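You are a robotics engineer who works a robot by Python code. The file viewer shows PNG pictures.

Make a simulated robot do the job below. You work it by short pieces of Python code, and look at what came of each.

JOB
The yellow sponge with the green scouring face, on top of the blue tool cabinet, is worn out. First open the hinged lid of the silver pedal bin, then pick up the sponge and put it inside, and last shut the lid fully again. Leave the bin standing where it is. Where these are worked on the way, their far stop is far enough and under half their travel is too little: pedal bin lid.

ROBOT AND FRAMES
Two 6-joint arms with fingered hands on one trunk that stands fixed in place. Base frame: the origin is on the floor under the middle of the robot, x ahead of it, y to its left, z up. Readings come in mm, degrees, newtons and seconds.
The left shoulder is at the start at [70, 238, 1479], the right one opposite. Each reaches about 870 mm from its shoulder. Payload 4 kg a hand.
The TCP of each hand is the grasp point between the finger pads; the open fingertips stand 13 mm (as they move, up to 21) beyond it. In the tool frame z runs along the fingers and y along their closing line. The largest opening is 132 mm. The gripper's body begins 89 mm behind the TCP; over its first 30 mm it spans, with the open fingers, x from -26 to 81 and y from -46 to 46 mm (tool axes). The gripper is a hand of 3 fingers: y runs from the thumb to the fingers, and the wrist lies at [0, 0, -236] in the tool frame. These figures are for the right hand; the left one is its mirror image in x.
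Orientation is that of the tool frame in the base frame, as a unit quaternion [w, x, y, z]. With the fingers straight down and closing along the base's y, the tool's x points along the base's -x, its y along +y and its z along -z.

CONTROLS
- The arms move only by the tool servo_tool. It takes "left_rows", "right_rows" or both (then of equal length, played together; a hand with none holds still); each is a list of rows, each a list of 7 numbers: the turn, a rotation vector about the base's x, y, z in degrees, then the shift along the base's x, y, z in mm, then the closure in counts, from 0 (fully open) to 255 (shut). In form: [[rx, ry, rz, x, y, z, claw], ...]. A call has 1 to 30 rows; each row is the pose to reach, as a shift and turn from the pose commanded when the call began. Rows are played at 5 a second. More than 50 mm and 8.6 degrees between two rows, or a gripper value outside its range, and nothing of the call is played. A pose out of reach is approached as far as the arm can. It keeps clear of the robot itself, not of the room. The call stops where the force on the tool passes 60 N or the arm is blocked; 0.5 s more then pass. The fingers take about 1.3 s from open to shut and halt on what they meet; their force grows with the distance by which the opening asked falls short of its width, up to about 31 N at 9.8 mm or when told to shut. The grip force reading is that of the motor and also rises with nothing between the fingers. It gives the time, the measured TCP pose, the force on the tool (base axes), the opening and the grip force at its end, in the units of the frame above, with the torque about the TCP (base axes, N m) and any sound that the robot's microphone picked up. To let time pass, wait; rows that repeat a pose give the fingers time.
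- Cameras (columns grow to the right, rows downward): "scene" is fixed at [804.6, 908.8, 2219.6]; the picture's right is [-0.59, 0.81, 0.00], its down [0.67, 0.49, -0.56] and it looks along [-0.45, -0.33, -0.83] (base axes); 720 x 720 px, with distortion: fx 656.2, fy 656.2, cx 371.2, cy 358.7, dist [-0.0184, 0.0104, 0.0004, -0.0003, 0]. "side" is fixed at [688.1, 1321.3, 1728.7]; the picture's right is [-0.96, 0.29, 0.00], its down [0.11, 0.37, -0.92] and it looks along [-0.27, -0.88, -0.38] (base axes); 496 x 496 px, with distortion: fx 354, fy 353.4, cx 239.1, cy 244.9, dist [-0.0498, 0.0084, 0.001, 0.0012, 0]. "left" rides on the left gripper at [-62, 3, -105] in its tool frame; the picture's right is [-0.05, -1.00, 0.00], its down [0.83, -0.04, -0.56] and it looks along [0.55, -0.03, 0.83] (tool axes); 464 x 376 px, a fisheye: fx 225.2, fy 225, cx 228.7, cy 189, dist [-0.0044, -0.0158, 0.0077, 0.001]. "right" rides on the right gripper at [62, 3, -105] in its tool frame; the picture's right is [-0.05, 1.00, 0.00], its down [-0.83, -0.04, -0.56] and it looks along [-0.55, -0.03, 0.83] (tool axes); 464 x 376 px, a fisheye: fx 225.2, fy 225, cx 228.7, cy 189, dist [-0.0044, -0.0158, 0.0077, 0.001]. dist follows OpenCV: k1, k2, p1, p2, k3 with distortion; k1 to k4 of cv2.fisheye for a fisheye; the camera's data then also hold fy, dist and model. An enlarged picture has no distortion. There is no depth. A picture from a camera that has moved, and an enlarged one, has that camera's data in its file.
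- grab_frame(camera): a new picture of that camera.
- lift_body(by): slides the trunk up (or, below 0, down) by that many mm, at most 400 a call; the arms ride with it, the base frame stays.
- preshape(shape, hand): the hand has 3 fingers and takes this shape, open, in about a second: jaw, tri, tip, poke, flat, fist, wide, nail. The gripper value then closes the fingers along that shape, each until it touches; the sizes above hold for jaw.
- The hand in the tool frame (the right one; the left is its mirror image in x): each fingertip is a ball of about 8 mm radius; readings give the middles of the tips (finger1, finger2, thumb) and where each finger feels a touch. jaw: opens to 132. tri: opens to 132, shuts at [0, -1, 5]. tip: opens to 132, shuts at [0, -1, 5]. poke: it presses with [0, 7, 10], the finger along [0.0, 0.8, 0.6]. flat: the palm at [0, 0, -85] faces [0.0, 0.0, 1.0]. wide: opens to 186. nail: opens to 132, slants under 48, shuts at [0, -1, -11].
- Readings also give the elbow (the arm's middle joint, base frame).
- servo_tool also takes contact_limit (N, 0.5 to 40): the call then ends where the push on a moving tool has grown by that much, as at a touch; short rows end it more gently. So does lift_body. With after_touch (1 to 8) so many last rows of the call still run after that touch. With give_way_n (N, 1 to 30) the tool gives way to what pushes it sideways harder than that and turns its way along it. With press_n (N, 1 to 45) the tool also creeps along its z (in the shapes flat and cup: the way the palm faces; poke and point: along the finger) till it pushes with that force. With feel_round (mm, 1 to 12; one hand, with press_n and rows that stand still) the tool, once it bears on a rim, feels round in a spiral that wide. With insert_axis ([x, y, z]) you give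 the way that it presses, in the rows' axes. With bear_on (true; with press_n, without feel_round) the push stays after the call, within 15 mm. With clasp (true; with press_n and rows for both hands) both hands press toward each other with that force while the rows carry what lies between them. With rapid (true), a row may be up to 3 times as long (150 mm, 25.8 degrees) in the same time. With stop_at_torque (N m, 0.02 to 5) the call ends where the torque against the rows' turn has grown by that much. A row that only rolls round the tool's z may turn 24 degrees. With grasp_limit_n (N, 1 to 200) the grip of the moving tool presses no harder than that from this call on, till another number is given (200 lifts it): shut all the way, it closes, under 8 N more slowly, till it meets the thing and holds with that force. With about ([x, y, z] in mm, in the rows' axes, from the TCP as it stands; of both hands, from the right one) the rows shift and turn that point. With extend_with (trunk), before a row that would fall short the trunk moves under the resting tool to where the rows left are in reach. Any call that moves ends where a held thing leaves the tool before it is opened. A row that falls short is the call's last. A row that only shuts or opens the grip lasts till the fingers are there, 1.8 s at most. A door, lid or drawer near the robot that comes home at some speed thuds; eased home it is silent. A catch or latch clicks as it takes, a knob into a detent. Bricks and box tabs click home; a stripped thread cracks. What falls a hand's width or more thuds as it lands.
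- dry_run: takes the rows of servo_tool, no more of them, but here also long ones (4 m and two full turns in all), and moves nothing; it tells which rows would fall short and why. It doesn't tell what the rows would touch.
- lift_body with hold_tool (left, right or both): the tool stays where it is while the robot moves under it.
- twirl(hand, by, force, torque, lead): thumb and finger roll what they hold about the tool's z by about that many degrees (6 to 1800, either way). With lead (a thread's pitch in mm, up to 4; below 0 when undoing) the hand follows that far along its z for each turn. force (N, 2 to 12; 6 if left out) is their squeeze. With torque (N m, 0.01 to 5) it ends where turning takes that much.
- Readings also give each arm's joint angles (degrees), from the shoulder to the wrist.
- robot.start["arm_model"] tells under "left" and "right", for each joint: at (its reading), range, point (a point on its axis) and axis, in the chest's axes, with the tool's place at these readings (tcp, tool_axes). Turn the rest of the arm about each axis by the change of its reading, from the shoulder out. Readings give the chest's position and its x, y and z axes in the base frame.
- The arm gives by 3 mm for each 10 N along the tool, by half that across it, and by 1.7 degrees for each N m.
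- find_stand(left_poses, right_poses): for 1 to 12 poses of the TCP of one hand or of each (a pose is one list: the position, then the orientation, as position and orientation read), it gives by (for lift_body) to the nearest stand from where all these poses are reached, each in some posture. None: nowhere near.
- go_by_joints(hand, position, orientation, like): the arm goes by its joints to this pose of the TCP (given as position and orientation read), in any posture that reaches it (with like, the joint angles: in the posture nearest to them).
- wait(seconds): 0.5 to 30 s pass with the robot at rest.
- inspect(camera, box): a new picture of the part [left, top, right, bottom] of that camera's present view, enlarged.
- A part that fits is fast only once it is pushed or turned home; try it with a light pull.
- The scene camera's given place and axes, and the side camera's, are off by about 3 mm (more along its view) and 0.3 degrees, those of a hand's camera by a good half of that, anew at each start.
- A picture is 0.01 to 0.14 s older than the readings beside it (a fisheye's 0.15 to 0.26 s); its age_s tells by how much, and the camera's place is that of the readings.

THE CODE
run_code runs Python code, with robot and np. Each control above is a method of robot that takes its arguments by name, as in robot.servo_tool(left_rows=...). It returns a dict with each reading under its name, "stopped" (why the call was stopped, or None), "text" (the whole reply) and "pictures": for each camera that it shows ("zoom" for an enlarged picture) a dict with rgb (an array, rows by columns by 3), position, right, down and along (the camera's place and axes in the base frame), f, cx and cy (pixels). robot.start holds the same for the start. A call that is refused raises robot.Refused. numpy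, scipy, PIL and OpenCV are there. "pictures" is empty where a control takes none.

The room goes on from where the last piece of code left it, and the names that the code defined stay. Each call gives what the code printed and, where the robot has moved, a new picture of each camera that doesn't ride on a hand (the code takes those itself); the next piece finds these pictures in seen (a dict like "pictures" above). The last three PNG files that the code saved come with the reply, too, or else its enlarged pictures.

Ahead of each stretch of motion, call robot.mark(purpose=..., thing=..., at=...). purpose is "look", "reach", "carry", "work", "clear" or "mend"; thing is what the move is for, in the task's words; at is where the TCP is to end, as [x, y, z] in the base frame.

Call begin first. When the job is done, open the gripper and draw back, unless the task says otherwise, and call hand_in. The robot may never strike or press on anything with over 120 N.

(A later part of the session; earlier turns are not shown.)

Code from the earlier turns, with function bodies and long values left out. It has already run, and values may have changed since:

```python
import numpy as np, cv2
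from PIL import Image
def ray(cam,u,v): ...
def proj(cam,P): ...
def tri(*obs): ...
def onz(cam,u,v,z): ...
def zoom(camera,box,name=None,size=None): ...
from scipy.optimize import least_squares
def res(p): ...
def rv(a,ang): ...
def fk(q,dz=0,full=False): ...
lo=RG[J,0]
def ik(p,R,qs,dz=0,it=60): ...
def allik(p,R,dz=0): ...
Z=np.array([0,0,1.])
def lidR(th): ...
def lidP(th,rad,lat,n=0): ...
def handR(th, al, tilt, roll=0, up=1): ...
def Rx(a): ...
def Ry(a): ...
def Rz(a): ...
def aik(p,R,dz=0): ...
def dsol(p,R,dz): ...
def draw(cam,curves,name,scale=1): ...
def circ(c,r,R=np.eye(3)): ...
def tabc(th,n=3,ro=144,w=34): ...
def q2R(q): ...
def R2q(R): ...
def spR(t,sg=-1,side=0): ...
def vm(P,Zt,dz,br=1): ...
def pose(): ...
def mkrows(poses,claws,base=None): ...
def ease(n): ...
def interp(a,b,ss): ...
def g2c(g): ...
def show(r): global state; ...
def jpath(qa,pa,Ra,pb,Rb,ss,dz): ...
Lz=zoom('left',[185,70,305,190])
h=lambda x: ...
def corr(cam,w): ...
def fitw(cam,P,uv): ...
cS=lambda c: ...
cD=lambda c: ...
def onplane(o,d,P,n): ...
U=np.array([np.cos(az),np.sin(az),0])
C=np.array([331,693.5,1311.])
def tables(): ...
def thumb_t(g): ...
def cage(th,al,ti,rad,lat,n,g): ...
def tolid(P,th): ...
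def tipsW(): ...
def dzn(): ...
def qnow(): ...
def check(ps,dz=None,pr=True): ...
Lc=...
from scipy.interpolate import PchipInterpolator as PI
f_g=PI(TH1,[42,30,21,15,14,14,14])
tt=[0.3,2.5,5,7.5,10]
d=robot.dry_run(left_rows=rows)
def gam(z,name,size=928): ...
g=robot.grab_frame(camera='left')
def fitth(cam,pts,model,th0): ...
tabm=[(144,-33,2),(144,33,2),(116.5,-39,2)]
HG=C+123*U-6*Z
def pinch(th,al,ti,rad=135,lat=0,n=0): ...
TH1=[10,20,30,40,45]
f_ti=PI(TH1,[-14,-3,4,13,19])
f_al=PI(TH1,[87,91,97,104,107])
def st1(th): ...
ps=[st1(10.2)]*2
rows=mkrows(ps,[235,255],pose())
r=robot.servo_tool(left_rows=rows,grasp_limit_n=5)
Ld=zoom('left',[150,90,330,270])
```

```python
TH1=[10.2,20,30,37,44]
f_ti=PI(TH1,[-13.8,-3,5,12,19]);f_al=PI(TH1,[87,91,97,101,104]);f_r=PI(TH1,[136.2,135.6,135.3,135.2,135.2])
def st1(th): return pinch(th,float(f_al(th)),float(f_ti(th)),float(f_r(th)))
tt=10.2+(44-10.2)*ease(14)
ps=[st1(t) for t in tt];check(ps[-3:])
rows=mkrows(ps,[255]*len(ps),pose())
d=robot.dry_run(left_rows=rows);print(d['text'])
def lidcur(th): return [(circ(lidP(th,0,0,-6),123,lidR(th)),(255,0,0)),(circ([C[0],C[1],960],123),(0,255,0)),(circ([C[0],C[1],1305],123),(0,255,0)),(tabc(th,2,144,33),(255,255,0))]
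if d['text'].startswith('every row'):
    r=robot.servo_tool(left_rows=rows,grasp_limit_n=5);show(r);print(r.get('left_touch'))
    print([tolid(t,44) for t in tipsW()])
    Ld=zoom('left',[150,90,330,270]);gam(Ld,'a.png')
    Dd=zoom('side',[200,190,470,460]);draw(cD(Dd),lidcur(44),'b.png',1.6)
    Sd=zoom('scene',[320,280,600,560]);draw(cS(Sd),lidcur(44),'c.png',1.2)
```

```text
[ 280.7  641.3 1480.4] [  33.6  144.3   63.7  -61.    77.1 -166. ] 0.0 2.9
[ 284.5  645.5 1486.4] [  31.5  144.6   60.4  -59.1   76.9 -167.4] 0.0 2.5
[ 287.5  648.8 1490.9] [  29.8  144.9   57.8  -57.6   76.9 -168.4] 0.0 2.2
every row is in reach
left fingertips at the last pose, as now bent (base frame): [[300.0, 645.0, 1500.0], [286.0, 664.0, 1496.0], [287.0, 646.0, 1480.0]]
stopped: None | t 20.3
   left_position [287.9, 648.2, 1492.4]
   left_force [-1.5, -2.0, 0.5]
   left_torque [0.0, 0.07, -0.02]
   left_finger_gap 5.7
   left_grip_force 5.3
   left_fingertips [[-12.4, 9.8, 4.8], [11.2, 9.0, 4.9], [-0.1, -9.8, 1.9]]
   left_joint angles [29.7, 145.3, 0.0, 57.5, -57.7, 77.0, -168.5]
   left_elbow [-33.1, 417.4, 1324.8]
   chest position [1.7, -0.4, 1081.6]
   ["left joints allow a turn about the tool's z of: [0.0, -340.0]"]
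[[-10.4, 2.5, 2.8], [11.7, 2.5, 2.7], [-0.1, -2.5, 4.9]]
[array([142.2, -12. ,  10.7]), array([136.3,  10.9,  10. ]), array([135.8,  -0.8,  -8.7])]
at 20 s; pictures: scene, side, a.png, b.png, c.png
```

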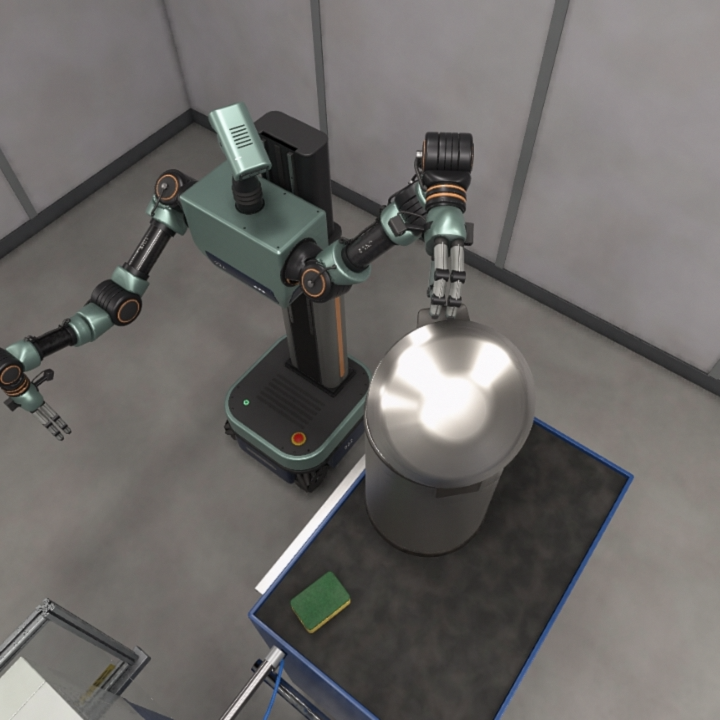

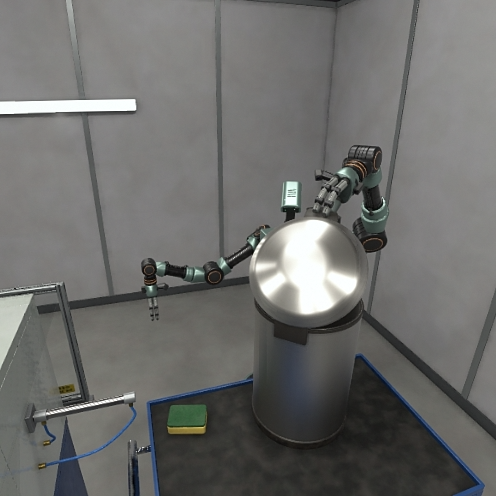

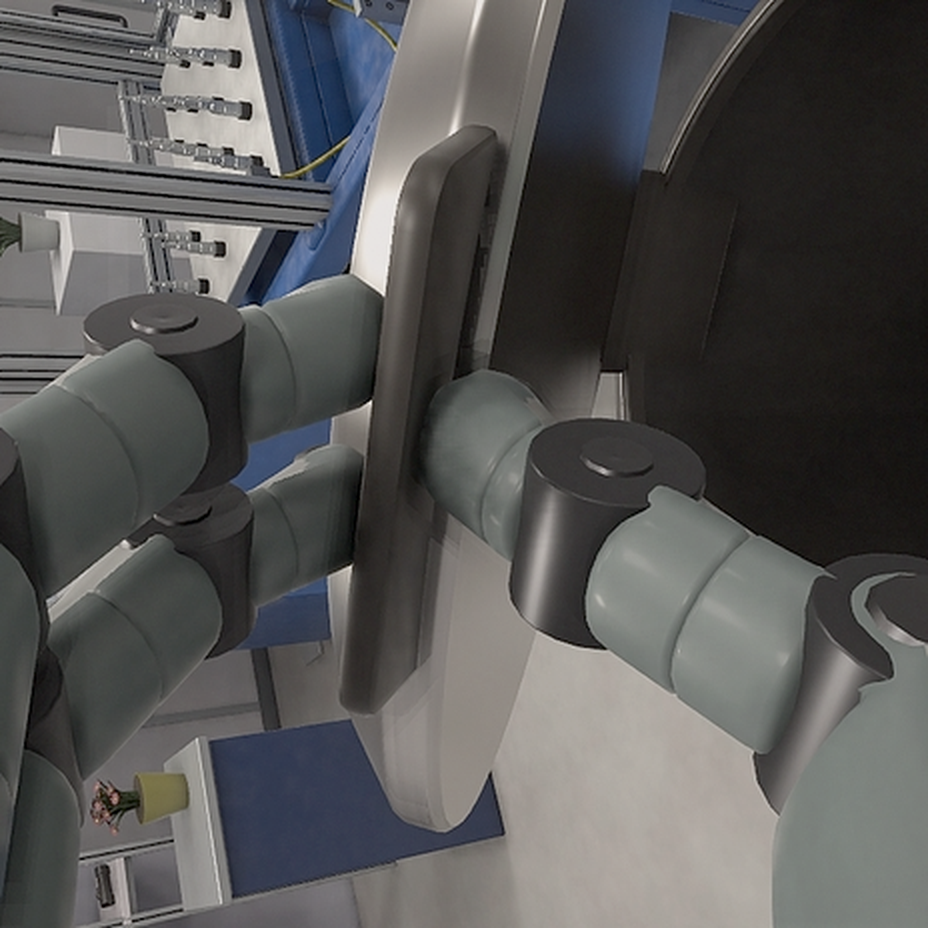

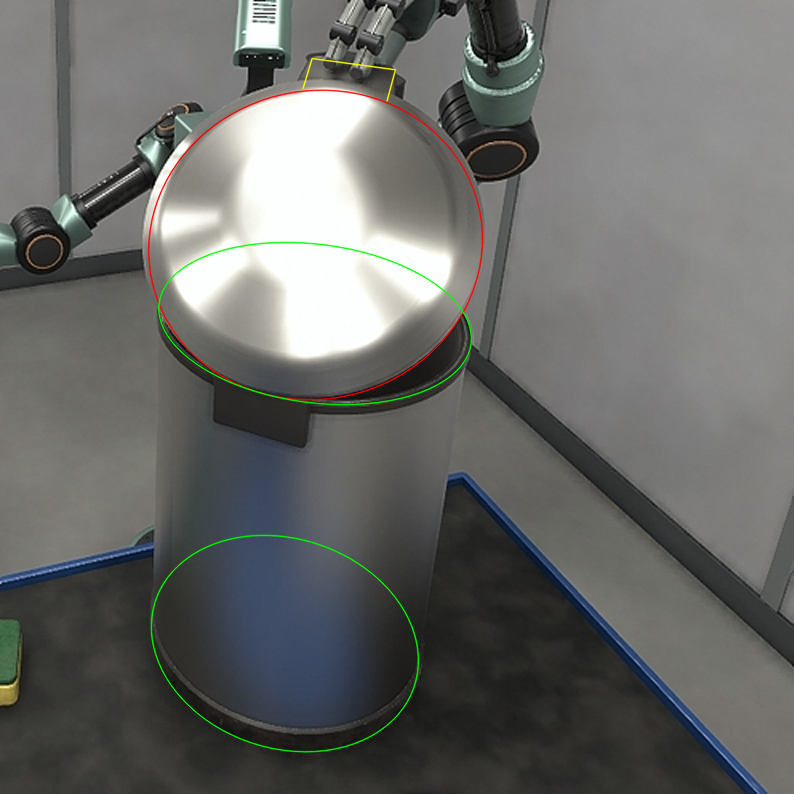

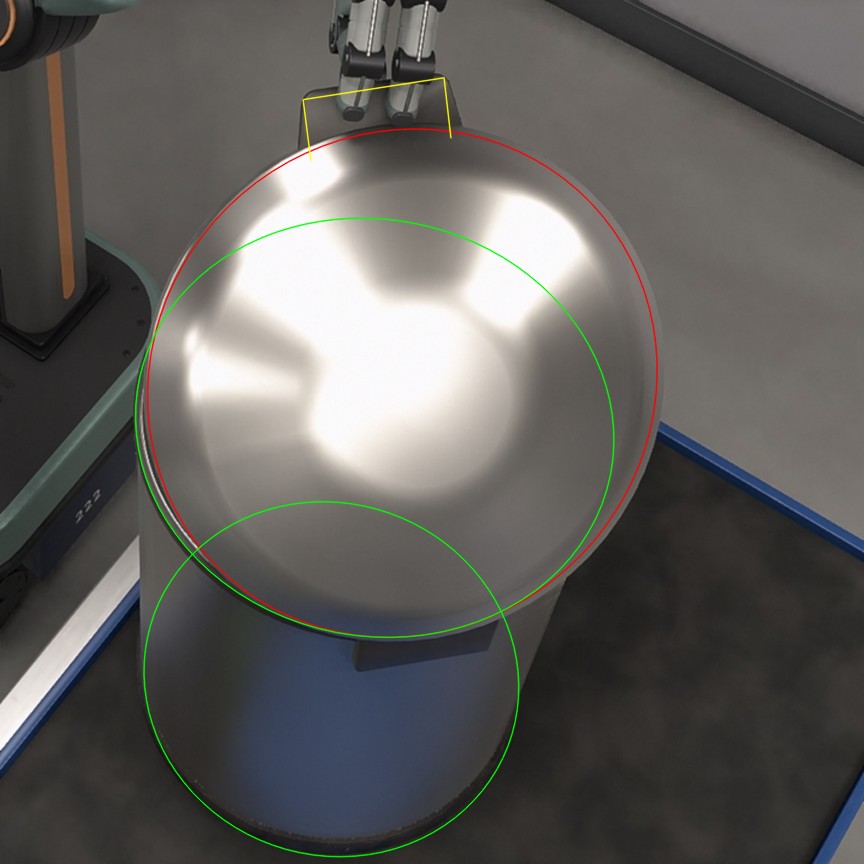

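```python
p,R=pose()
for dz in range(-398,-220,12):
    q,e=ik(p,R,qnow(),dz,200);print(dz,q,round(e,1),round(float(vm(p,R[:,2],dz)),1))
def tab2(dz0):
  dzf=np.arange(dz0,16,6.)
  for th in (65,70,75,80,85):
    print('th',th,'   alpha:',' '.join('%5d'%a for a in range(20,120,10)))
    for ti in range(15,50,5):
        s=[]
        for al in range(20,120,10):
            p,R=pinch(th,al,ti);m=vm(np.tile(p,(len(dzf),1)),np.tile(R[:,2],(len(dzf),1)),dzf)
            bad=np.where(m<1.5)[0];k=bad[0] if len(bad) else len(dzf)
            s.append('    -' if k==0 else '%5d'%dzf[k-1])
        print('   tilt %3d    '%ti,' '.join(s))
tab2(-255)
```

```text
-398 [  29.3  145.3   57.3  -57.5   77.1 -168.6] 0.0 1.8
-386 [  32.2  143.7   61.8  -60.2   76.5 -166.4] 0.0 3.4
-374 [  34.9  142.    65.9  -63.    76.2 -164.3] 0.0 5.2
-362 [  37.6  140.1   69.7  -65.8   76.2 -162.3] 0.0 7.1
-350 [  40.2  138.1   73.3  -68.7   76.5 -160.3] 0.0 9.1
-338 [  42.9  135.9   76.7  -71.7   77.1 -158.5] 0.0 11.3
-326 [  45.5  133.5   79.9  -74.8   78.  -156.8] 0.0 13.7
-314 [  48.3  130.9   83.   -78.    79.3 -155.2] 0.0 16.3
-302 [  51.2  128.    85.9  -81.3   81.1 -153.8] 0.0 19.3
-290 [  54.3  124.7   88.7  -84.9   83.3 -152.5] 0.0 22.6
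-278 [  57.7  121.    91.4  -88.7   86.1 -151.5] 0.0 25.6
-266 [  61.6  116.5   94.   -93.1   89.7 -150.9] 0.0 21.1
-254 [  66.4  111.    96.5  -98.2   94.7 -150.8] 0.0 15.3
-242 [  73.3  102.8   98.9 -105.6  102.2 -152. ] 0.0 6.6
-230 [  77.4   97.8  100.6 -109.6  107.5 -152.3] 13.0 -99.0
th 65    alpha:    20    30    40    50    60    70    80    90   100   110
   tilt  15         -     -     -     -     -     -     -     -     -     -
   tilt  20         -     -     -     -     -     -   -69   -81   -93  -105
   tilt  25         -     -     -     -     -   -81   -93  -105  -117  -129
   tilt  30      -111   -87   -75   -81   -93   -99  -111  -123  -135  -147
   tilt  35      -117  -105   -99  -105  -117  -123  -135  -147  -153  -165
   tilt  40      -123  -123  -129  -135  -141  -147  -159  -165  -177  -189
   tilt  45      -165  -159  -159  -159  -165  -171  -177  -189  -195  -207
th 70    alpha:    20    30    40    50    60    70    80    90   100   110
   tilt  15         -     -     -     -     -     -     -     -     -     -
   tilt  20         -     -     -     -     -     -     -     -     -     -
   tilt  25         -     -     -     -     -     -     -     -     -     -
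   tilt  30       -39     -     -     -     -     -   -75   -87   -99  -111
   tilt  35       -57   -51   -57   -69   -81   -87   -99  -111  -117  -129
   tilt  40       -87   -87   -93   -99  -105  -111  -123  -129  -141  -153
   tilt  45      -129  -123  -123  -123  -129  -135  -141  -153  -159  -171
th 75    alpha:    20    30    40    50    60    70    80    90   100   110
   tilt  15         -     -     -     -     -     -     -     -     -     -
   tilt  20         -     -     -     -     -     -     -     -     -     -
   tilt  25         -     -     -     -     -     -     -     -     -     -
   tilt  30         -     -     -     -     -     -     -     -     -     -
   tilt  35        15     -     -     -     -     -   -57   -69     -     -
   tilt  40       -39   -45   -51   -57   -63   -75   -81   -93  -105  -117
   tilt  45       -87   -87   -87   -87   -93   -99  -105  -117  -123  -135
th 80    alpha:    20    30    40    50    60    70    80    90   100   110
   tilt  15         -     -     -     -     -     -     -     -     -     -
   tilt  20         -     -     -     -     -     -     -     -     -     -
   tilt  25         -     -     -     -     -     -     -     -     -     -
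   tilt  30         -     -     -     -     -     -     -     -     -     -
   tilt  35         -     -     -     -     -     -     -     -     -     -
   tilt  40        15     -     -     -     -     -     -     -     -     -
   tilt  45       -45   -39   -45   -45   -51   -57   -69   -75   -87     -
th 85    alpha:    20    30    40    50    60    70    80    90   100   110
   tilt  15         -     -     -     -     -     -     -     -     -     -
   tilt  20         -     -     -     -     -     -     -     -     -     -
   tilt  25         -     -     -     -     -     -     -     -     -     -
   tilt  30         -     -     -     -     -     -     -     -     -     -
   tilt  35         -     -     -     -     -     -     -     -     -     -
   tilt  40         -     -     -     -     -     -     -     -     -     -
   tilt  45        15     -     -     -     -     -     -     -     -     -
at 20 s; pictures: none, as the robot has not moved
```

```python
r=robot.lift_body(by=142,hold_tool='left');show(r);print(r.get('left_touch'))
print([tolid(t,44) for t in tipsW()])
Ld=zoom('left',[150,90,330,270]);gam(Ld,'a.png')
Dd=zoom('side',[200,190,470,460]);draw(cD(Dd),lidcur(44),'b.png',1.6)
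```

```text
stopped: None | t 23.0
   left_position [286.9, 648.5, 1491.3]
   left_force [0.0, -1.7, 0.8]
   left_torque [-0.01, 0.03, 0.0]
   left_finger_gap 5.2
   left_grip_force 5.3
   left_fingertips [[-12.4, 9.8, 4.8], [11.2, 9.0, 4.9], [0.0, -10.7, 3.8]]
   left_joint angles [66.0, 112.0, 0.0, 96.3, -97.4, 93.8, -150.8]
   left_elbow [-28.3, 535.1, 1298.5]
   chest position [2.8, 0.4, 1220.6]
   []
[[-11.5, 1.8, 2.5], [12.4, 3.3, 3.5], [0.1, -4.1, 6.8]]
[array([141.8, -11. ,   9.6]), array([136. ,  11.8,   8.9]), array([133.3,  -0.3, -10.1])]
at 23 s; pictures: scene, side, a.png, b.png
```

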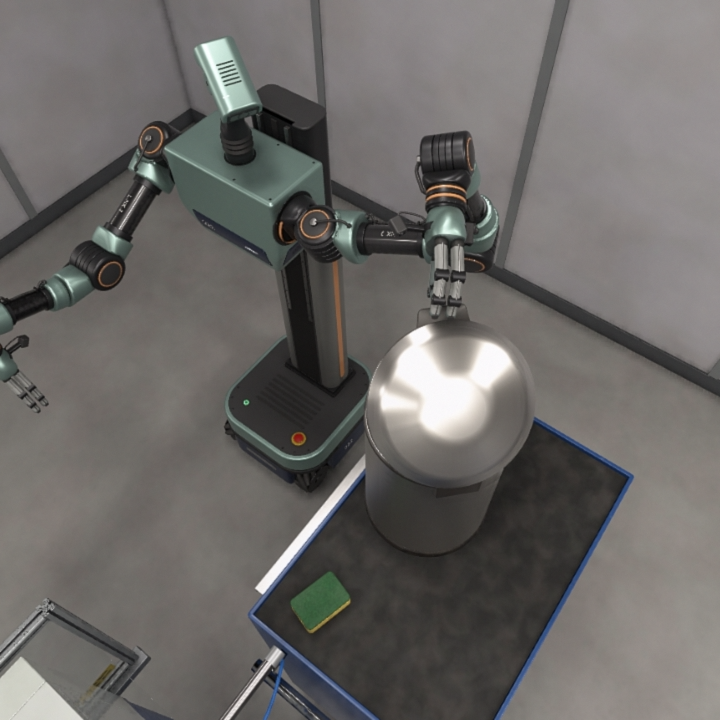

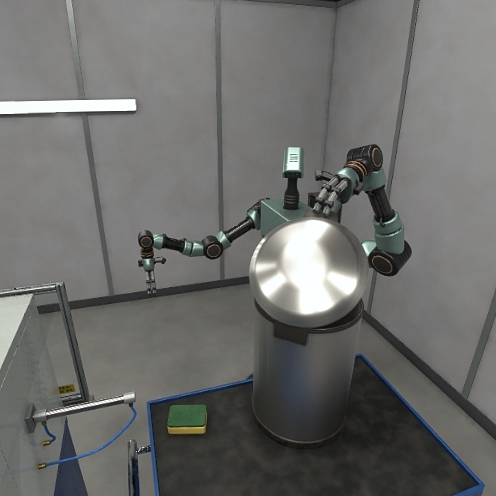

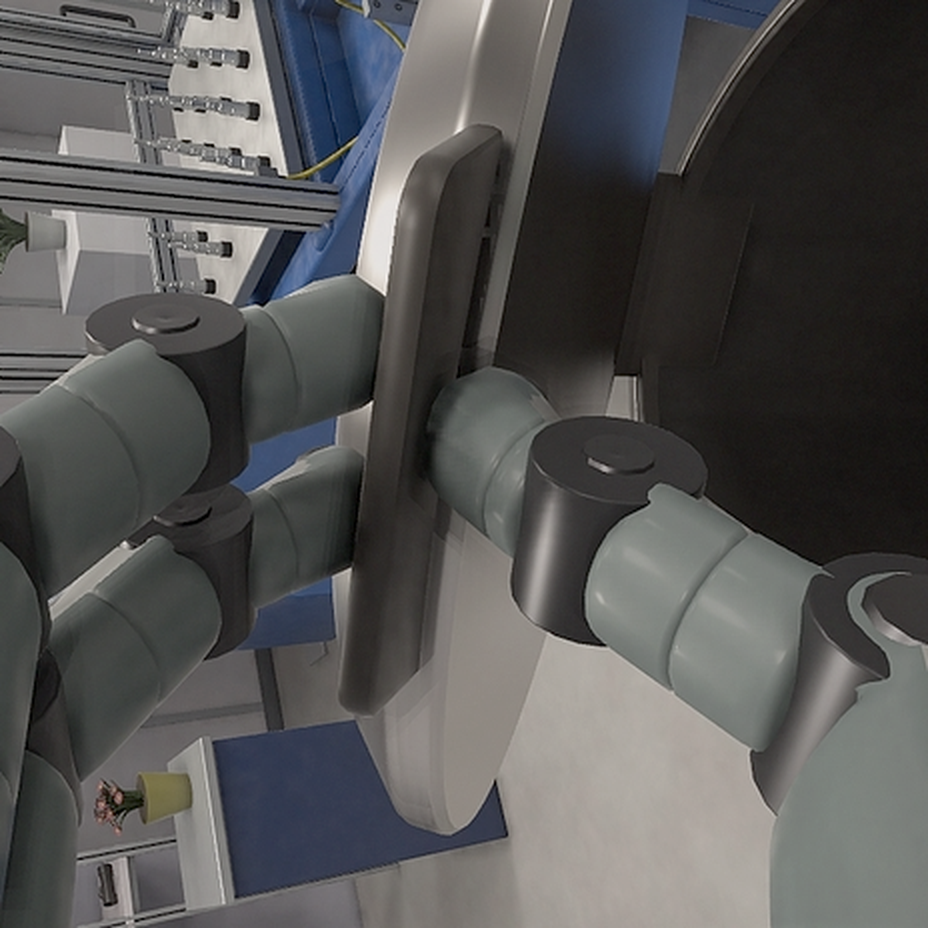

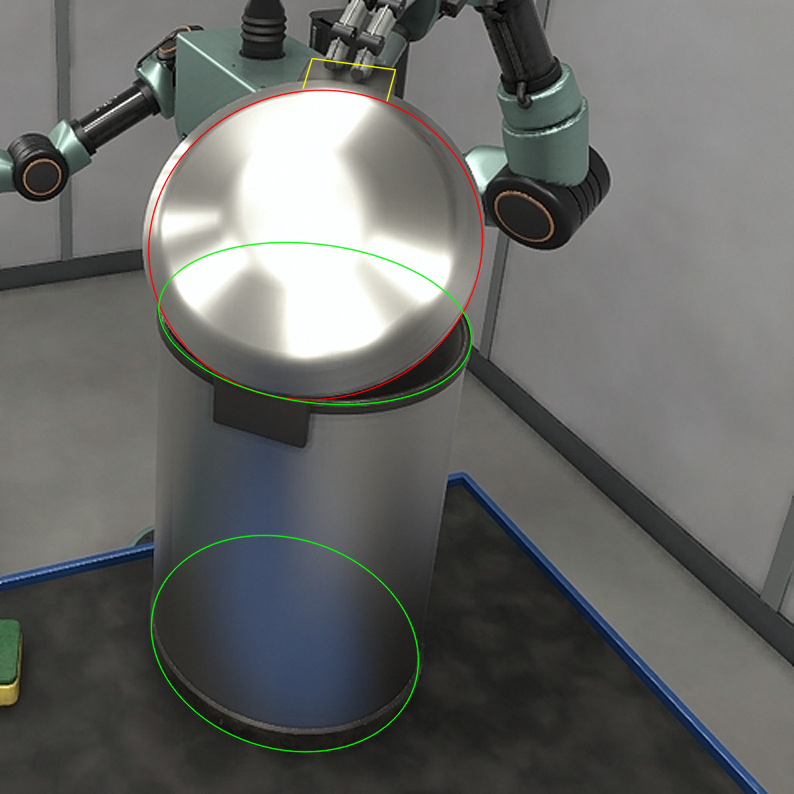

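```python
TH2=[43.8,52,60,67]
f2ti=PI(TH2,[19,16,18,24]);f2al=PI(TH2,[104,98,92,87])
def st2(th): return pinch(th,float(f2al(th)),float(f2ti(th)),135.6)
tt=43.8+(67-43.8)*ease(10)
ps=[st2(t) for t in tt];qe=check(ps)
for dz in range(-258,-60,18):
    q,e=ik(*ps[-1],qe,dz,200);print(dz,q,round(e,1),round(float(vm(ps[-1][0],ps[-1][1][:,2],dz)),1))
rows=mkrows(ps,[255]*len(ps),pose())
d=robot.dry_run(left_rows=rows);print(d['text'])
if d['text'].startswith('every row'):
    robot.mark(purpose='work',thing='pedal bin lid',at=[float(x) for x in ps[-1][0]])
    r=robot.servo_tool(left_rows=rows,grasp_limit_n=5);show(r);print(r.get('left_touch'))
    print([tolid(t,67) for t in tipsW()])
    Ld=zoom('left',[150,90,330,270]);gam(Ld,'a.png')
    Dd=zoom('side',[170,160,470,460]);draw(cD(Dd),lidcur(67),'b.png',1.6)
    Le=robot.grab_frame(camera='left')['pictures']['left'];draw(Le,lidcur(67),'c.png',2)
```

```text
[ 290.2  651.5 1495.3] [  59.2  117.8   92.5  -91.5   89.6 -151.1] 0.0 22.4
[ 294.9  656.4 1501.5] [  51.6  124.    87.4  -85.3   86.4 -152.5] 0.0 23.4
[ 300.9  662.5 1508.9] [  43.7  129.3   81.1  -79.4   84.6 -154.9] 0.0 17.9
[ 307.9  669.7 1516.7] [  36.   133.7   74.1  -74.3   84.1 -157.9] 0.0 13.5
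[ 315.6  677.7 1524.5] [  28.8  137.1   67.   -70.3   84.3 -161.1] 0.0 10.1
[ 323.5  685.9 1531.6] [  21.9  139.7   59.6  -67.1   85.  -164.5] 0.0 7.4
[ 331.2  693.9 1537.8] [  15.6  141.8   52.3  -64.5   86.  -168. ] 0.0 5.3
[ 338.1  701.  1542.7] [  10.7  143.1   46.6  -63.    86.4 -170.8] 0.0 4.0
[ 343.8  706.9 1546.3] [   7.3  143.8   42.6  -62.2   86.4 -172. ] 2.7 3.3
[ 348.   711.2 1548.8] [   4.9  144.3   39.8  -61.7   86.3 -172. ] 7.6 2.8
-258 [   5.1  144.2   40.2  -61.8   86.2 -172. ] 7.0 2.9
-240 [  10.2  141.9   48.9  -66.    84.5 -169.6] 0.0 5.2
-222 [  14.4  139.4   55.9  -70.    83.7 -165.8] 0.0 7.7
-204 [  18.1  136.7   61.9  -73.9   83.4 -162.5] 0.0 10.5
-186 [  21.7  133.7   67.3  -78.    83.7 -159.5] 0.0 13.5
-168 [  25.1  130.4   72.1  -82.3   84.5 -156.9] 0.0 16.8
-150 [  28.7  126.6   76.5  -86.9   86.  -154.5] 0.0 20.6
-132 [  32.6  122.3   80.5  -91.9   88.2 -152.6] 0.0 25.0
-114 [  37.   117.1   84.3  -97.5   91.4 -151.3] 0.0 21.7
-96 [  42.6  110.5   87.8 -104.5   96.2 -151. ] 0.0 14.9
-78 [  51.9   99.7   91.1 -115.8  104.9 -153.4] 0.0 3.3
every row is in reach
left fingertips at the last pose, as now bent (base frame): [[365.0, 711.0, 1551.0], [347.0, 727.0, 1552.0], [346.0, 709.0, 1539.0]]
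stopped: None | t 25.3
   left_position [347.8, 709.5, 1549.1]
   left_force [-0.7, -2.1, 2.3]
   left_torque [-0.08, 0.03, -0.02]
   left_finger_gap 5.2
   left_grip_force 4.8
   left_fingertips [[-12.4, 9.8, 4.8], [11.2, 9.0, 4.9], [0.0, -10.7, 3.8]]
   left_joint angles [6.3, 144.1, 0.0, 41.3, -62.1, 86.2, -173.4]
   left_elbow [70.1, 426.7, 1483.9]
   chest position [3.2, 0.1, 1220.6]
   ["left joints allow a turn about the tool's z of: [0.0, -340.0]"]
[[-11.1, 2.9, 3.0], [12.0, 2.8, 2.9], [0.2, -6.7, 8.5]]
[array([139.8, -13.7,   8.4]), array([140.4,   9.9,   7.7]), array([132.9,  -0.9, -10.7])]
at 25 s; pictures: scene, side, a.png, b.png, c.png
```

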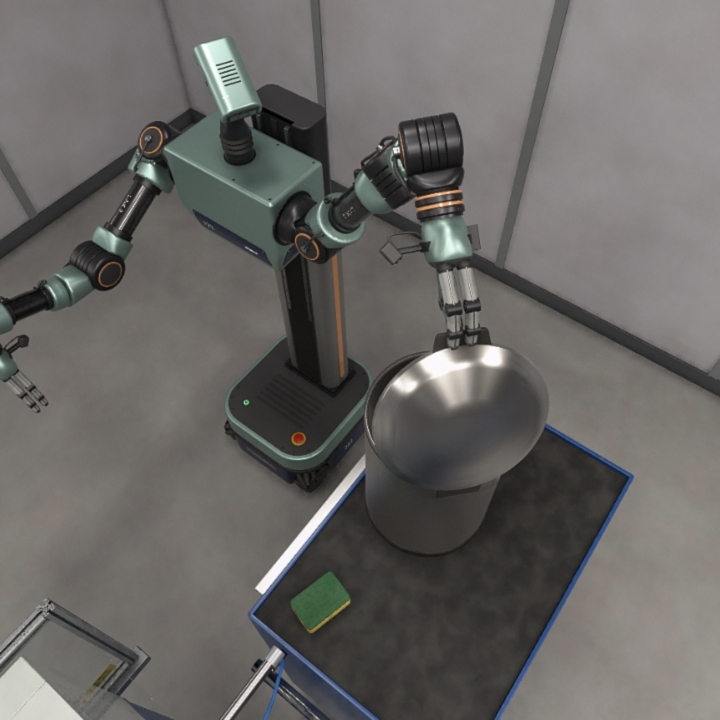

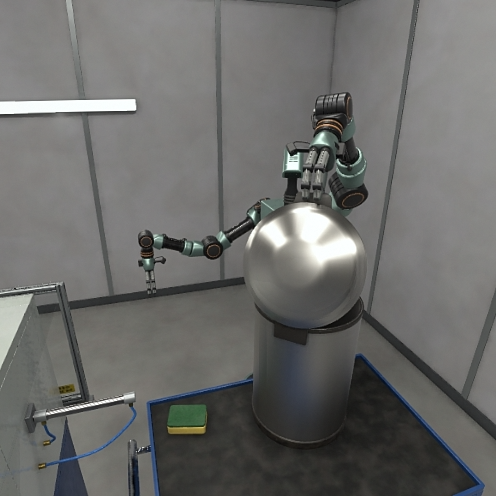

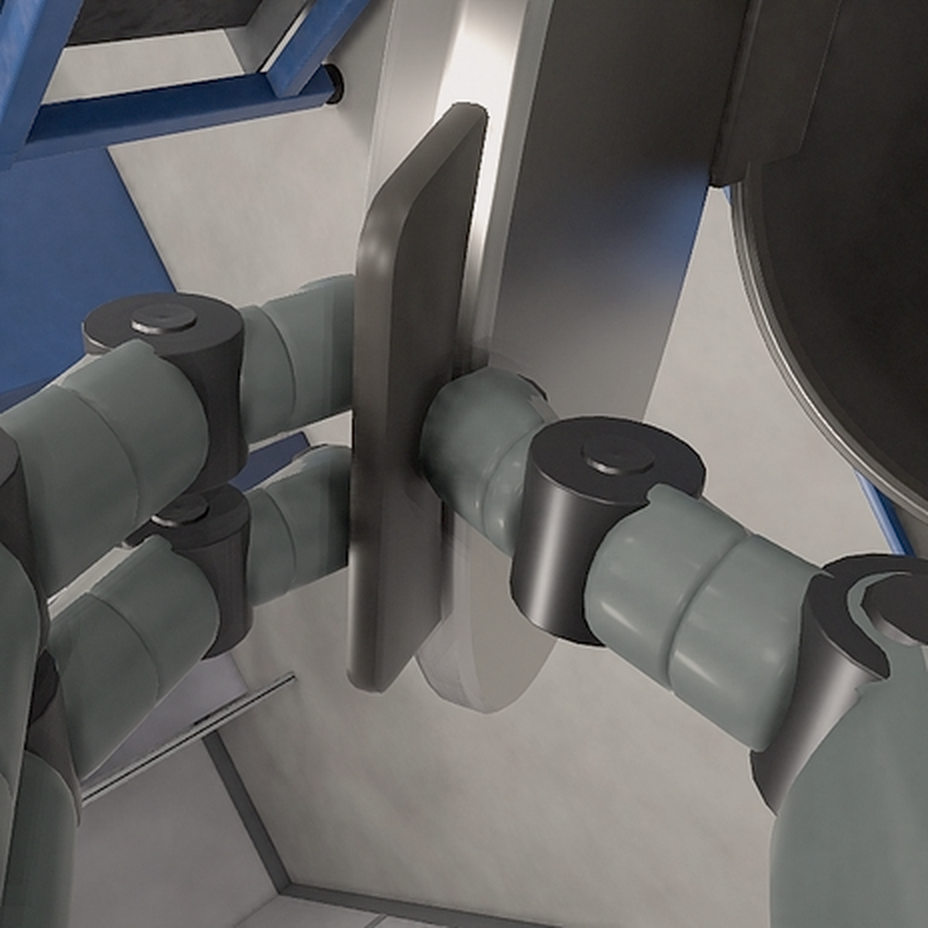

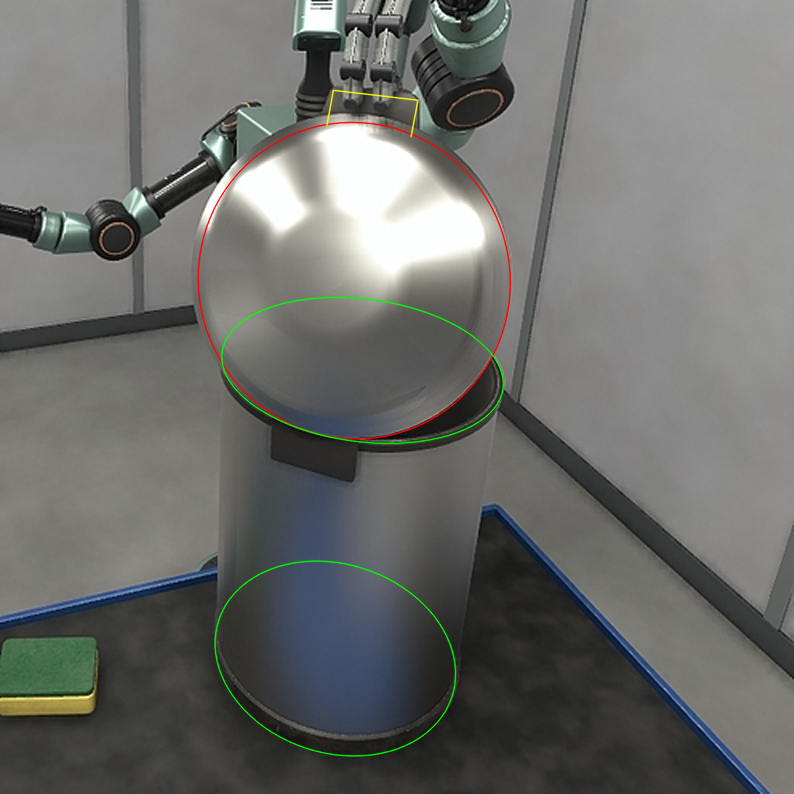

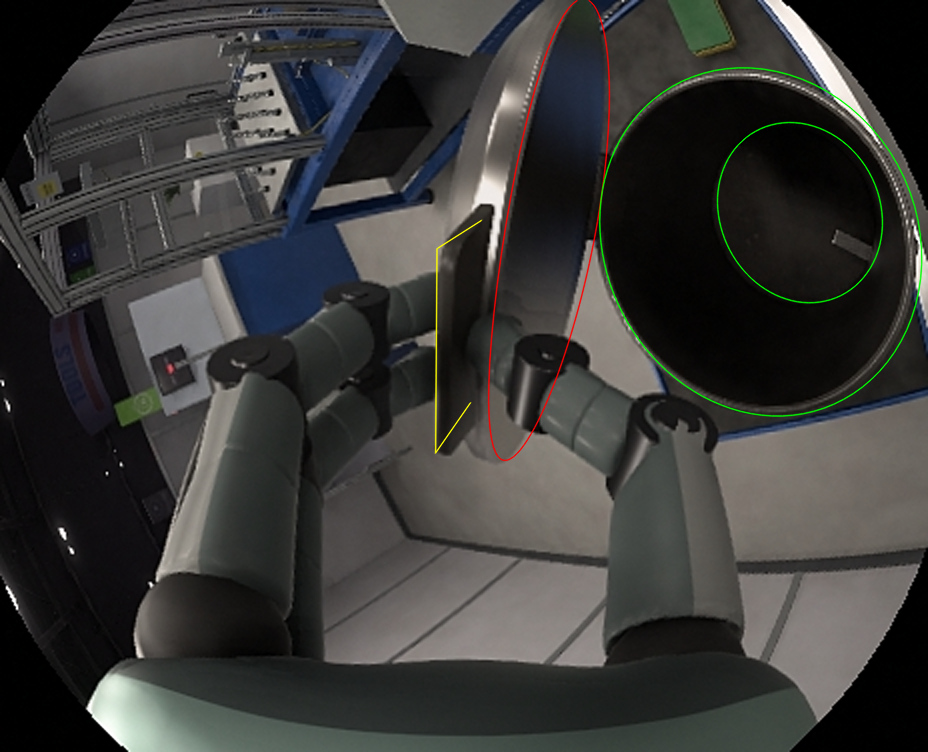

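```python
r=robot.lift_body(by=160,hold_tool='left');show(r);print(r.get('left_touch'))
print([tolid(t,66.7) for t in tipsW()])
TH3=[66.7,75,82,90]
f3ti=PI(TH3,[24,21,23,33]);f3al=PI(TH3,[87,84,79,72]);f3r=PI(TH3,[136.4,136.8,137,137.5])
def st3(th): return pinch(th,float(f3al(th)),float(f3ti(th)),float(f3r(th)))
tt=np.linspace(66.7,90,13)[1:]
ps=[st3(t) for t in tt];qe=check(ps)
rows=mkrows(ps,[255]*len(ps),pose());print(np.array(rows))
d=robot.dry_run(left_rows=rows);print(d['text'])
```

```text
stopped: None | t 25.7
   left_position [347.8, 709.5, 1549.0]
   left_force [-0.3, -1.6, 2.5]
   left_torque [-0.07, 0.04, -0.01]
   left_finger_gap 5.2
   left_grip_force 5.1
   left_fingertips [[-12.4, 9.8, 4.8], [11.2, 9.0, 4.9], [0.0, -10.7, 3.8]]
   left_joint angles [6.4, 144.1, 0.0, 41.5, -62.1, 86.1, -173.3]
   left_elbow [72.1, 426.4, 1483.2]
   chest position [3.3, 0.1, 1220.6]
   ['left hand out of reach, approached as far as the arm can: row 1']
[[-10.6, 2.6, 2.7], [12.2, 4.2, 2.9], [0.0, -6.6, 9.1]]
[array([139.6, -13.7,   9.7]), array([140.3,   9.9,   9. ]), array([132.8,  -0.9,  -9.4])]
[ 352.6  716.1 1552.4] [  -7.2  146.1   21.   -55.    92.1 -172. ] 38.4 0.7
[ 358.4  722.3 1555.5] [  -8.1  146.6   21.   -54.4   92.5 -172. ] 63.9 -99.0
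[ 364.3  728.5 1558.3] [  -9.   146.7   21.   -54.    92.7 -169.1] 67.4 -99.0
[ 370.3  734.7 1560.8] [  -9.9  146.7   21.   -53.7   92.8 -167.9] 72.7 -99.0
[ 376.3  741.  1562.9] [ -10.7  146.7   21.   -53.6   92.7 -167.4] 78.9 -99.0
[ 382.4  747.3 1564.7] [ -11.6  146.7   21.   -53.7   92.3 -167.1] 85.5 -99.0
[ 388.4  753.6 1566.3] [ -12.6  146.8   21.   -54.    91.8 -166.9] 92.3 -99.0
[ 394.5  759.9 1567.5] [ -13.4  146.8   21.   -54.2   91.2 -166.8] 99.0 -99.0
[ 400.7  766.3 1568.4] [ -14.3  146.8   21.   -54.6   90.3 -166.7] 104.8 -99.0
[ 406.7  772.6 1569. ] [ -15.   146.8   21.   -55.    88.8 -166.7] 109.3 -99.0
[ 412.8  778.9 1569.3] [ -15.7  146.8   21.   -55.4   87.  -166.8] 112.9 -99.0
[ 418.8  785.2 1569.3] [ -16.3  146.8   21.   -55.7   84.9 -166.9] 116.3 -99.0
[[ -1.8   2.7   0.3   4.8   6.6   3.4 255. ]
 [ -3.4   5.    0.6  10.6  12.8   6.5 255. ]
 [ -4.8   7.3   0.9  16.5  19.    9.3 255. ]
 [ -5.8   9.4   1.2  22.5  25.2  11.8 255. ]
 [ -6.5  11.4   1.5  28.5  31.5  13.9 255. ]
 [ -6.7  13.4   1.8  34.6  37.8  15.7 255. ]
 [ -6.5  15.3   2.1  40.6  44.1  17.3 255. ]
 [ -6.3  17.2   2.3  46.7  50.4  18.5 255. ]
 [ -5.5  18.7   2.4  52.9  56.8  19.4 255. ]
 [ -4.1  19.7   2.3  58.9  63.1  20.  255. ]
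 [ -2.1  20.4   2.   65.   69.4  20.3 255. ]
 [  0.2  20.9   1.5  71.   75.7  20.3 255. ]]
left hand would fall short: row 1, 2, 3, 4, 5, 6, 7, 8, 9, 10, 11, 12 (row 1: joint 6 at its end (1 is at the shoulder); short by 9.0 mm and 3.0 degrees; the last pose is in reach with the trunk moved by 250.0 mm; with extend_with the robot looks for a place from which the rows are in reach)
left fingertips at the last pose, as now bent (base frame): [[435.0, 786.0, 1565.0], [418.0, 802.0, 1572.0], [413.0, 783.0, 1560.0]]
at 26 s; pictures: scene, side
```

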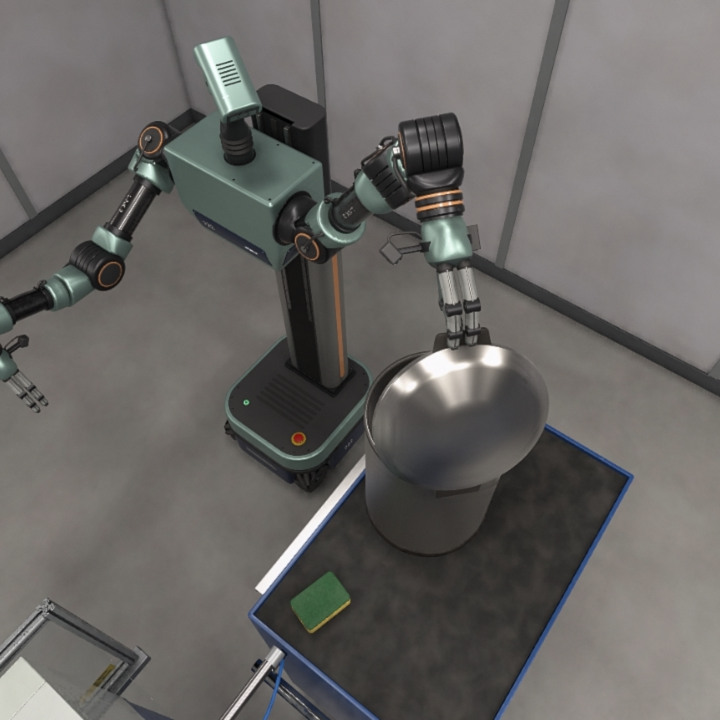

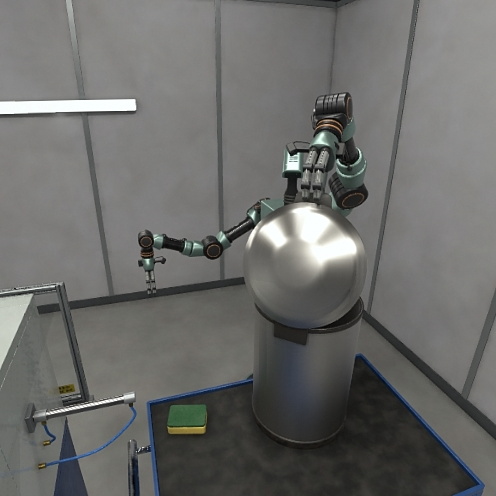

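```python
lo_=lo.copy();lo[5]=-180
for th,al,ti in ((66.7,87,24),(66.7,80,24),(66.7,87,28),(66.7,80,28),(66.7,75,28),(66.7,87,30),(66.7,82,30),(65,87,24),(64,87,24),(65,82,26),(68,80,31)):
    p,R=pinch(th,al,ti,136.4);q,e=ik(p,R,qnow(),dzn(),200)
    dzf=np.arange(-258,16,4.);m=vm(np.tile(p,(len(dzf),1)),np.tile(R[:,2],(len(dzf),1)),dzf);k=np.where(m[3:]<8)[0];k=[x for x in k if dzf[x+3]>-180][0]+2
    print(th,al,ti,q,round(e,1),'max dz',dzf[k])
lo[:]=lo_
```

```text
66.7 87 24 [   5.9  144.2   41.2  -62.3   86.  -173.5] 0.0 max dz -86.0
66.7 80 24 [   5.4  145.4   44.9  -67.9   85.7 -171.9] 0.0 max dz -78.0
66.7 87 28 [  12.3  142.5   50.9  -67.3   81.5 -168.6] 0.0 max dz -106.0
66.7 80 28 [  11.3  143.8   53.8  -72.5   81.8 -167.4] 0.0 max dz -94.0
66.7 75 28 [  10.5  144.7   55.8  -76.3   82.2 -166.5] 0.0 max dz -90.0
66.7 87 30 [  15.1  141.6   55.   -69.8   79.6 -166.4] 0.0 max dz -114.0
66.7 82 30 [  14.2  142.6   56.9  -73.4   80.  -165.7] 0.0 max dz -106.0
65 87 24 [  11.4  143.1   49.3  -66.    84.1 -169.4] 0.0 max dz -98.0
64 87 24 [  14.3  142.5   53.4  -68.    83.3 -167.2] 0.0 max dz -106.0
65 82 26 [  13.4  143.3   55.5  -72.    82.4 -166.2] 0.0 max dz -102.0
68 80 31 [  11.9  143.3   54.7  -73.5   79.9 -167.1] 0.0 max dz -98.0
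at 26 s; pictures: none, as the robot has not moved
```

```python
tg=pinch(66.7,82,27.5,136.4)
ps=interp(pose(),tg,[0.5,1]);rows=mkrows(ps,[255]*2,pose());print(np.array(rows))
d=robot.dry_run(left_rows=rows);print(d['text'])
robot.mark(purpose='mend',thing='pedal bin lid',at=[float(x) for x in tg[0]])
r=robot.servo_tool(left_rows=rows,grasp_limit_n=5);show(r);print(r.get('left_touch'))
if r['stopped'] is None and r['left_joint angles'][6]>-171:
    robot.mark(purpose='work',thing='pedal bin lid',at=[float(x) for x in st3(90)[0]])
    r=robot.lift_body(by=160,hold_tool='left');show(r);print(r.get('left_touch'))
print([tolid(t,66.7) for t in tipsW()])
Ld=zoom('left',[150,90,330,270]);gam(Ld,'a.png')
```

```text
[[  3.    0.6   0.9  -0.4   0.1  -0.1 255. ]
 [  6.1   1.3   1.8  -0.8   0.2  -0.2 255. ]]
every row is in reach
left fingertips at the last pose, as now bent (base frame): [[363.0, 710.0, 1550.0], [345.0, 726.0, 1553.0], [344.0, 709.0, 1538.0]]
stopped: None | t 26.6
   left_position [348.2, 708.3, 1549.4]
   left_force [-0.1, -2.3, 2.5]
   left_torque [-0.14, 0.04, -0.01]
   left_finger_gap 6.0
   left_grip_force 4.9
   left_fingertips [[-11.4, 10.0, 4.6], [11.7, 10.4, 5.0], [0.0, -10.7, 3.8]]
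   left_joint angles [11.4, 143.7, 0.0, 52.5, -70.8, 82.4, -167.7]
   left_elbow [49.0, 428.6, 1479.9]
   chest position [2.8, 0.2, 1220.9]
   ["left joints allow a turn about the tool's z of: [0.0, -340.0]"]
[[-11.2, 3.4, 1.6], [11.6, 4.9, 2.1], [-1.6, -9.3, 10.6]]
stopped: None | t 29.4
   left_position [348.1, 708.3, 1549.4]
   left_force [-0.4, -3.0, 3.6]
   left_torque [-0.11, 0.11, -0.03]
   left_finger_gap 6.1
   left_grip_force 4.7
   left_fingertips [[-11.4, 10.0, 4.6], [11.7, 10.4, 5.0], [0.0, -10.7, 3.8]]
   left_joint angles [46.7, 106.0, 0.0, 93.7, -114.5, 100.4, -150.7]
   left_elbow [28.1, 546.0, 1465.8]
   chest position [3.4, -0.9, 1381.8]
   []
[[-11.5, 5.0, 1.7], [11.7, 5.1, 1.9], [-0.3, -9.2, 11.0]]
[array([140.2, -13.7,   9.4]), array([143.2,   9.2,   9.9]), array([133. ,  -1.2,  -9.4])]
at 29 s; pictures: scene, side, a.png
```

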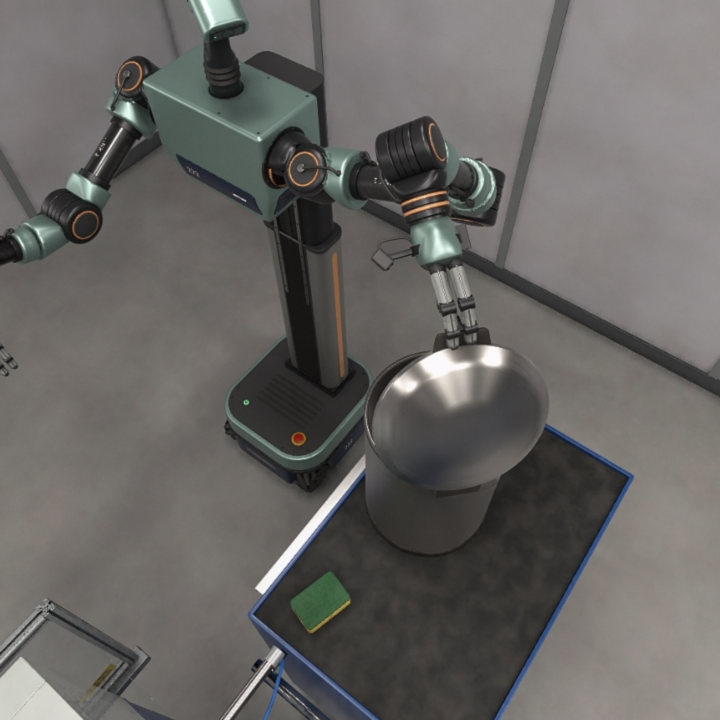

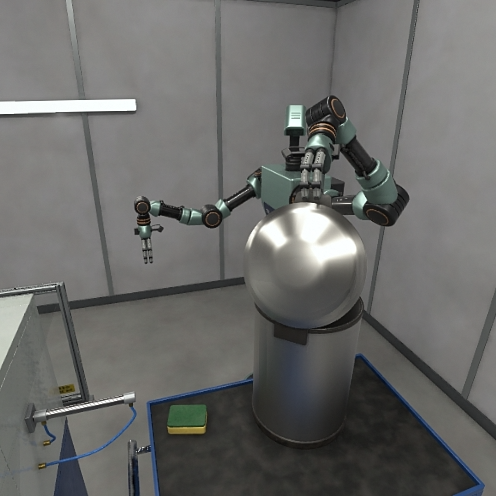

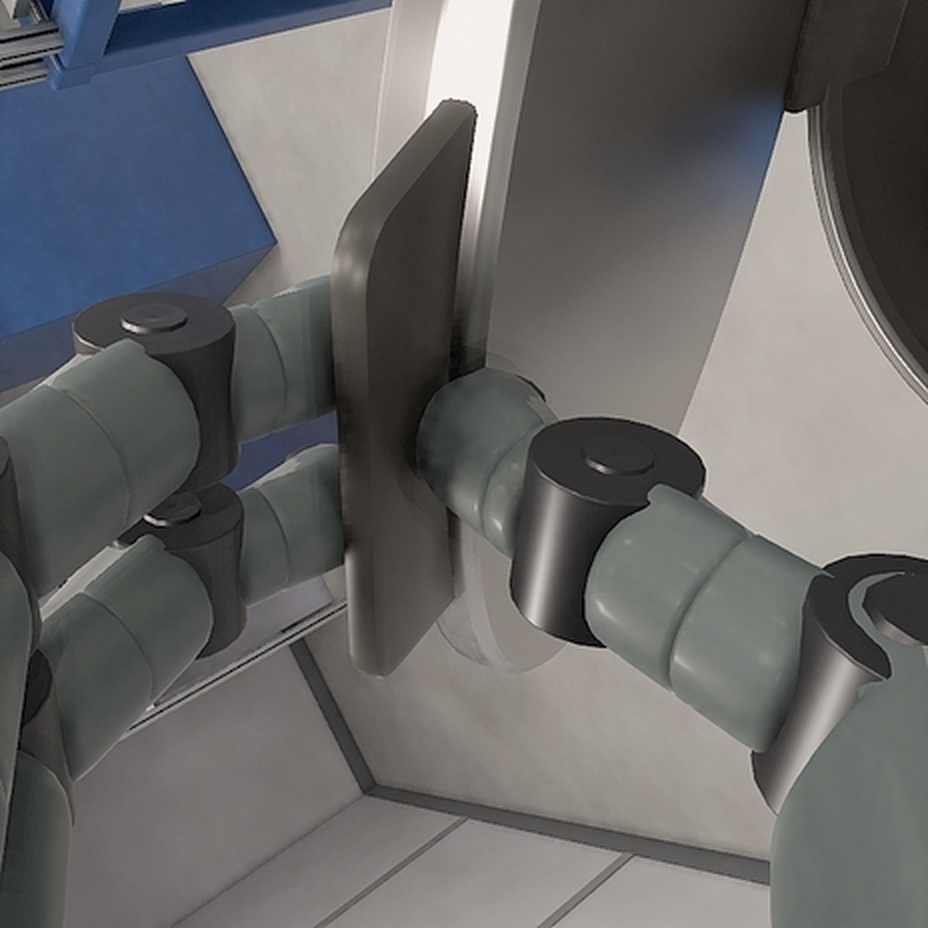

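```python
TH3=[66.7,70,75,82,90]
f3ti=PI(TH3,[27.5,25,22,23,33]);f3al=PI(TH3,[82,82,81,78,72]);f3r=PI(TH3,[136.6,138,138.3,138.6,139.5])
tt=np.linspace(66.7,81,8)[1:]
ps=[st3(t) for t in tt];qe=check(ps+[st3(85),st3(90)])
rows=mkrows(ps,[255]*len(ps),pose())
d=robot.dry_run(left_rows=rows);print(d['text'])
def curth():
    m=tipsW();P=(m[0]+m[1])/4+m[2]/2;v=P-HG
    return np.degrees(np.arctan2(v[2],-v@U)-np.arcsin(6/np.hypot(v[2],v@U)))
if d['text'].startswith('every row'):
    r=robot.servo_tool(left_rows=rows,grasp_limit_n=5,contact_limit=2);show(r);print(r.get('left_touch'))
    th=curth();print(th,[tolid(t,th) for t in tipsW()])
    Ld=zoom('left',[150,90,330,270]);gam(Ld,'a.png')
    Dd=zoom('side',[170,160,470,460]);draw(cD(Dd),lidcur(th),'b.png',1.6)
```

```text
[ 352.8  715.8 1553.5] [  35.5  115.8   86.7 -102.6   92.6 -150.5] 0.0 20.4
[ 358.8  722.3 1557.1] [  27.3  121.8   79.7  -94.1   88.9 -152.8] 0.0 25.5
[ 365.1  728.9 1560.1] [  19.4  126.4   72.1  -86.5   87.  -156.4] 0.0 20.8
[ 371.4  735.5 1562.6] [  12.5  129.7   64.7  -80.6   86.3 -160.4] 0.0 17.4
[ 377.7  742.2 1564.9] [   6.5  132.    58.2  -76.    86.  -164.2] 0.0 15.1
[ 384.1  748.9 1566.7] [   0.4  134.    51.1  -71.8   86.2 -168.2] 0.0 13.1
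[ 390.6  755.7 1568.3] [  -6.2  135.8   43.2  -67.6   87.  -172. ] 2.8 11.3
[ 403.2  768.9 1570.4] [ -19.7  138.4   26.2  -60.1   88.9 -172. ] 35.8 6.1
[ 418.8  785.2 1571.3] [ -25.2  138.9   21.   -59.2   85.3 -172. ] 51.3 0.5
every row is in reach
left fingertips at the last pose, as now bent (base frame): [[407.0, 759.0, 1565.0], [389.0, 775.0, 1570.0], [385.0, 754.0, 1558.0]]
stopped: stopped in row 1 (left hand): the force on the tool changed by as much as was asked; the commanded pose now lies on the row's line, as far along as the tool got | t 30.3
   left_position [346.8, 707.0, 1547.6]
   left_force [-1.0, -2.3, 3.1]
   left_torque [-0.11, 0.11, 0.01]
   left_finger_gap 6.1
   left_grip_force 4.7
   left_fingertips [[-11.4, 10.0, 4.6], [11.7, 10.4, 5.0], [0.0, -10.7, 3.8]]
   left_joint angles [46.4, 106.4, 0.0, 93.6, -114.0, 100.2, -150.7]
   left_elbow [24.0, 546.6, 1465.9]
   chest position [3.2, -0.9, 1381.7]
   ["left joints allow a turn about the tool's z of: [20.0, -320.0]", "stopped in row 1 (left hand): the force on the tool changed by as much as was asked; the commanded pose now lies on the row's line, as far along as the tool got"]
[[-10.6, 3.7, 1.9], [11.9, 4.1, 2.0], [-1.2, -9.0, 11.1]]
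66.19542271649411 [array([139.1, -13.6,   9.3]), array([142.2,   9.3,   9.8]), array([132.1,  -1.1,  -9.5])]
at 30 s; pictures: scene, side, a.png, b.png
```

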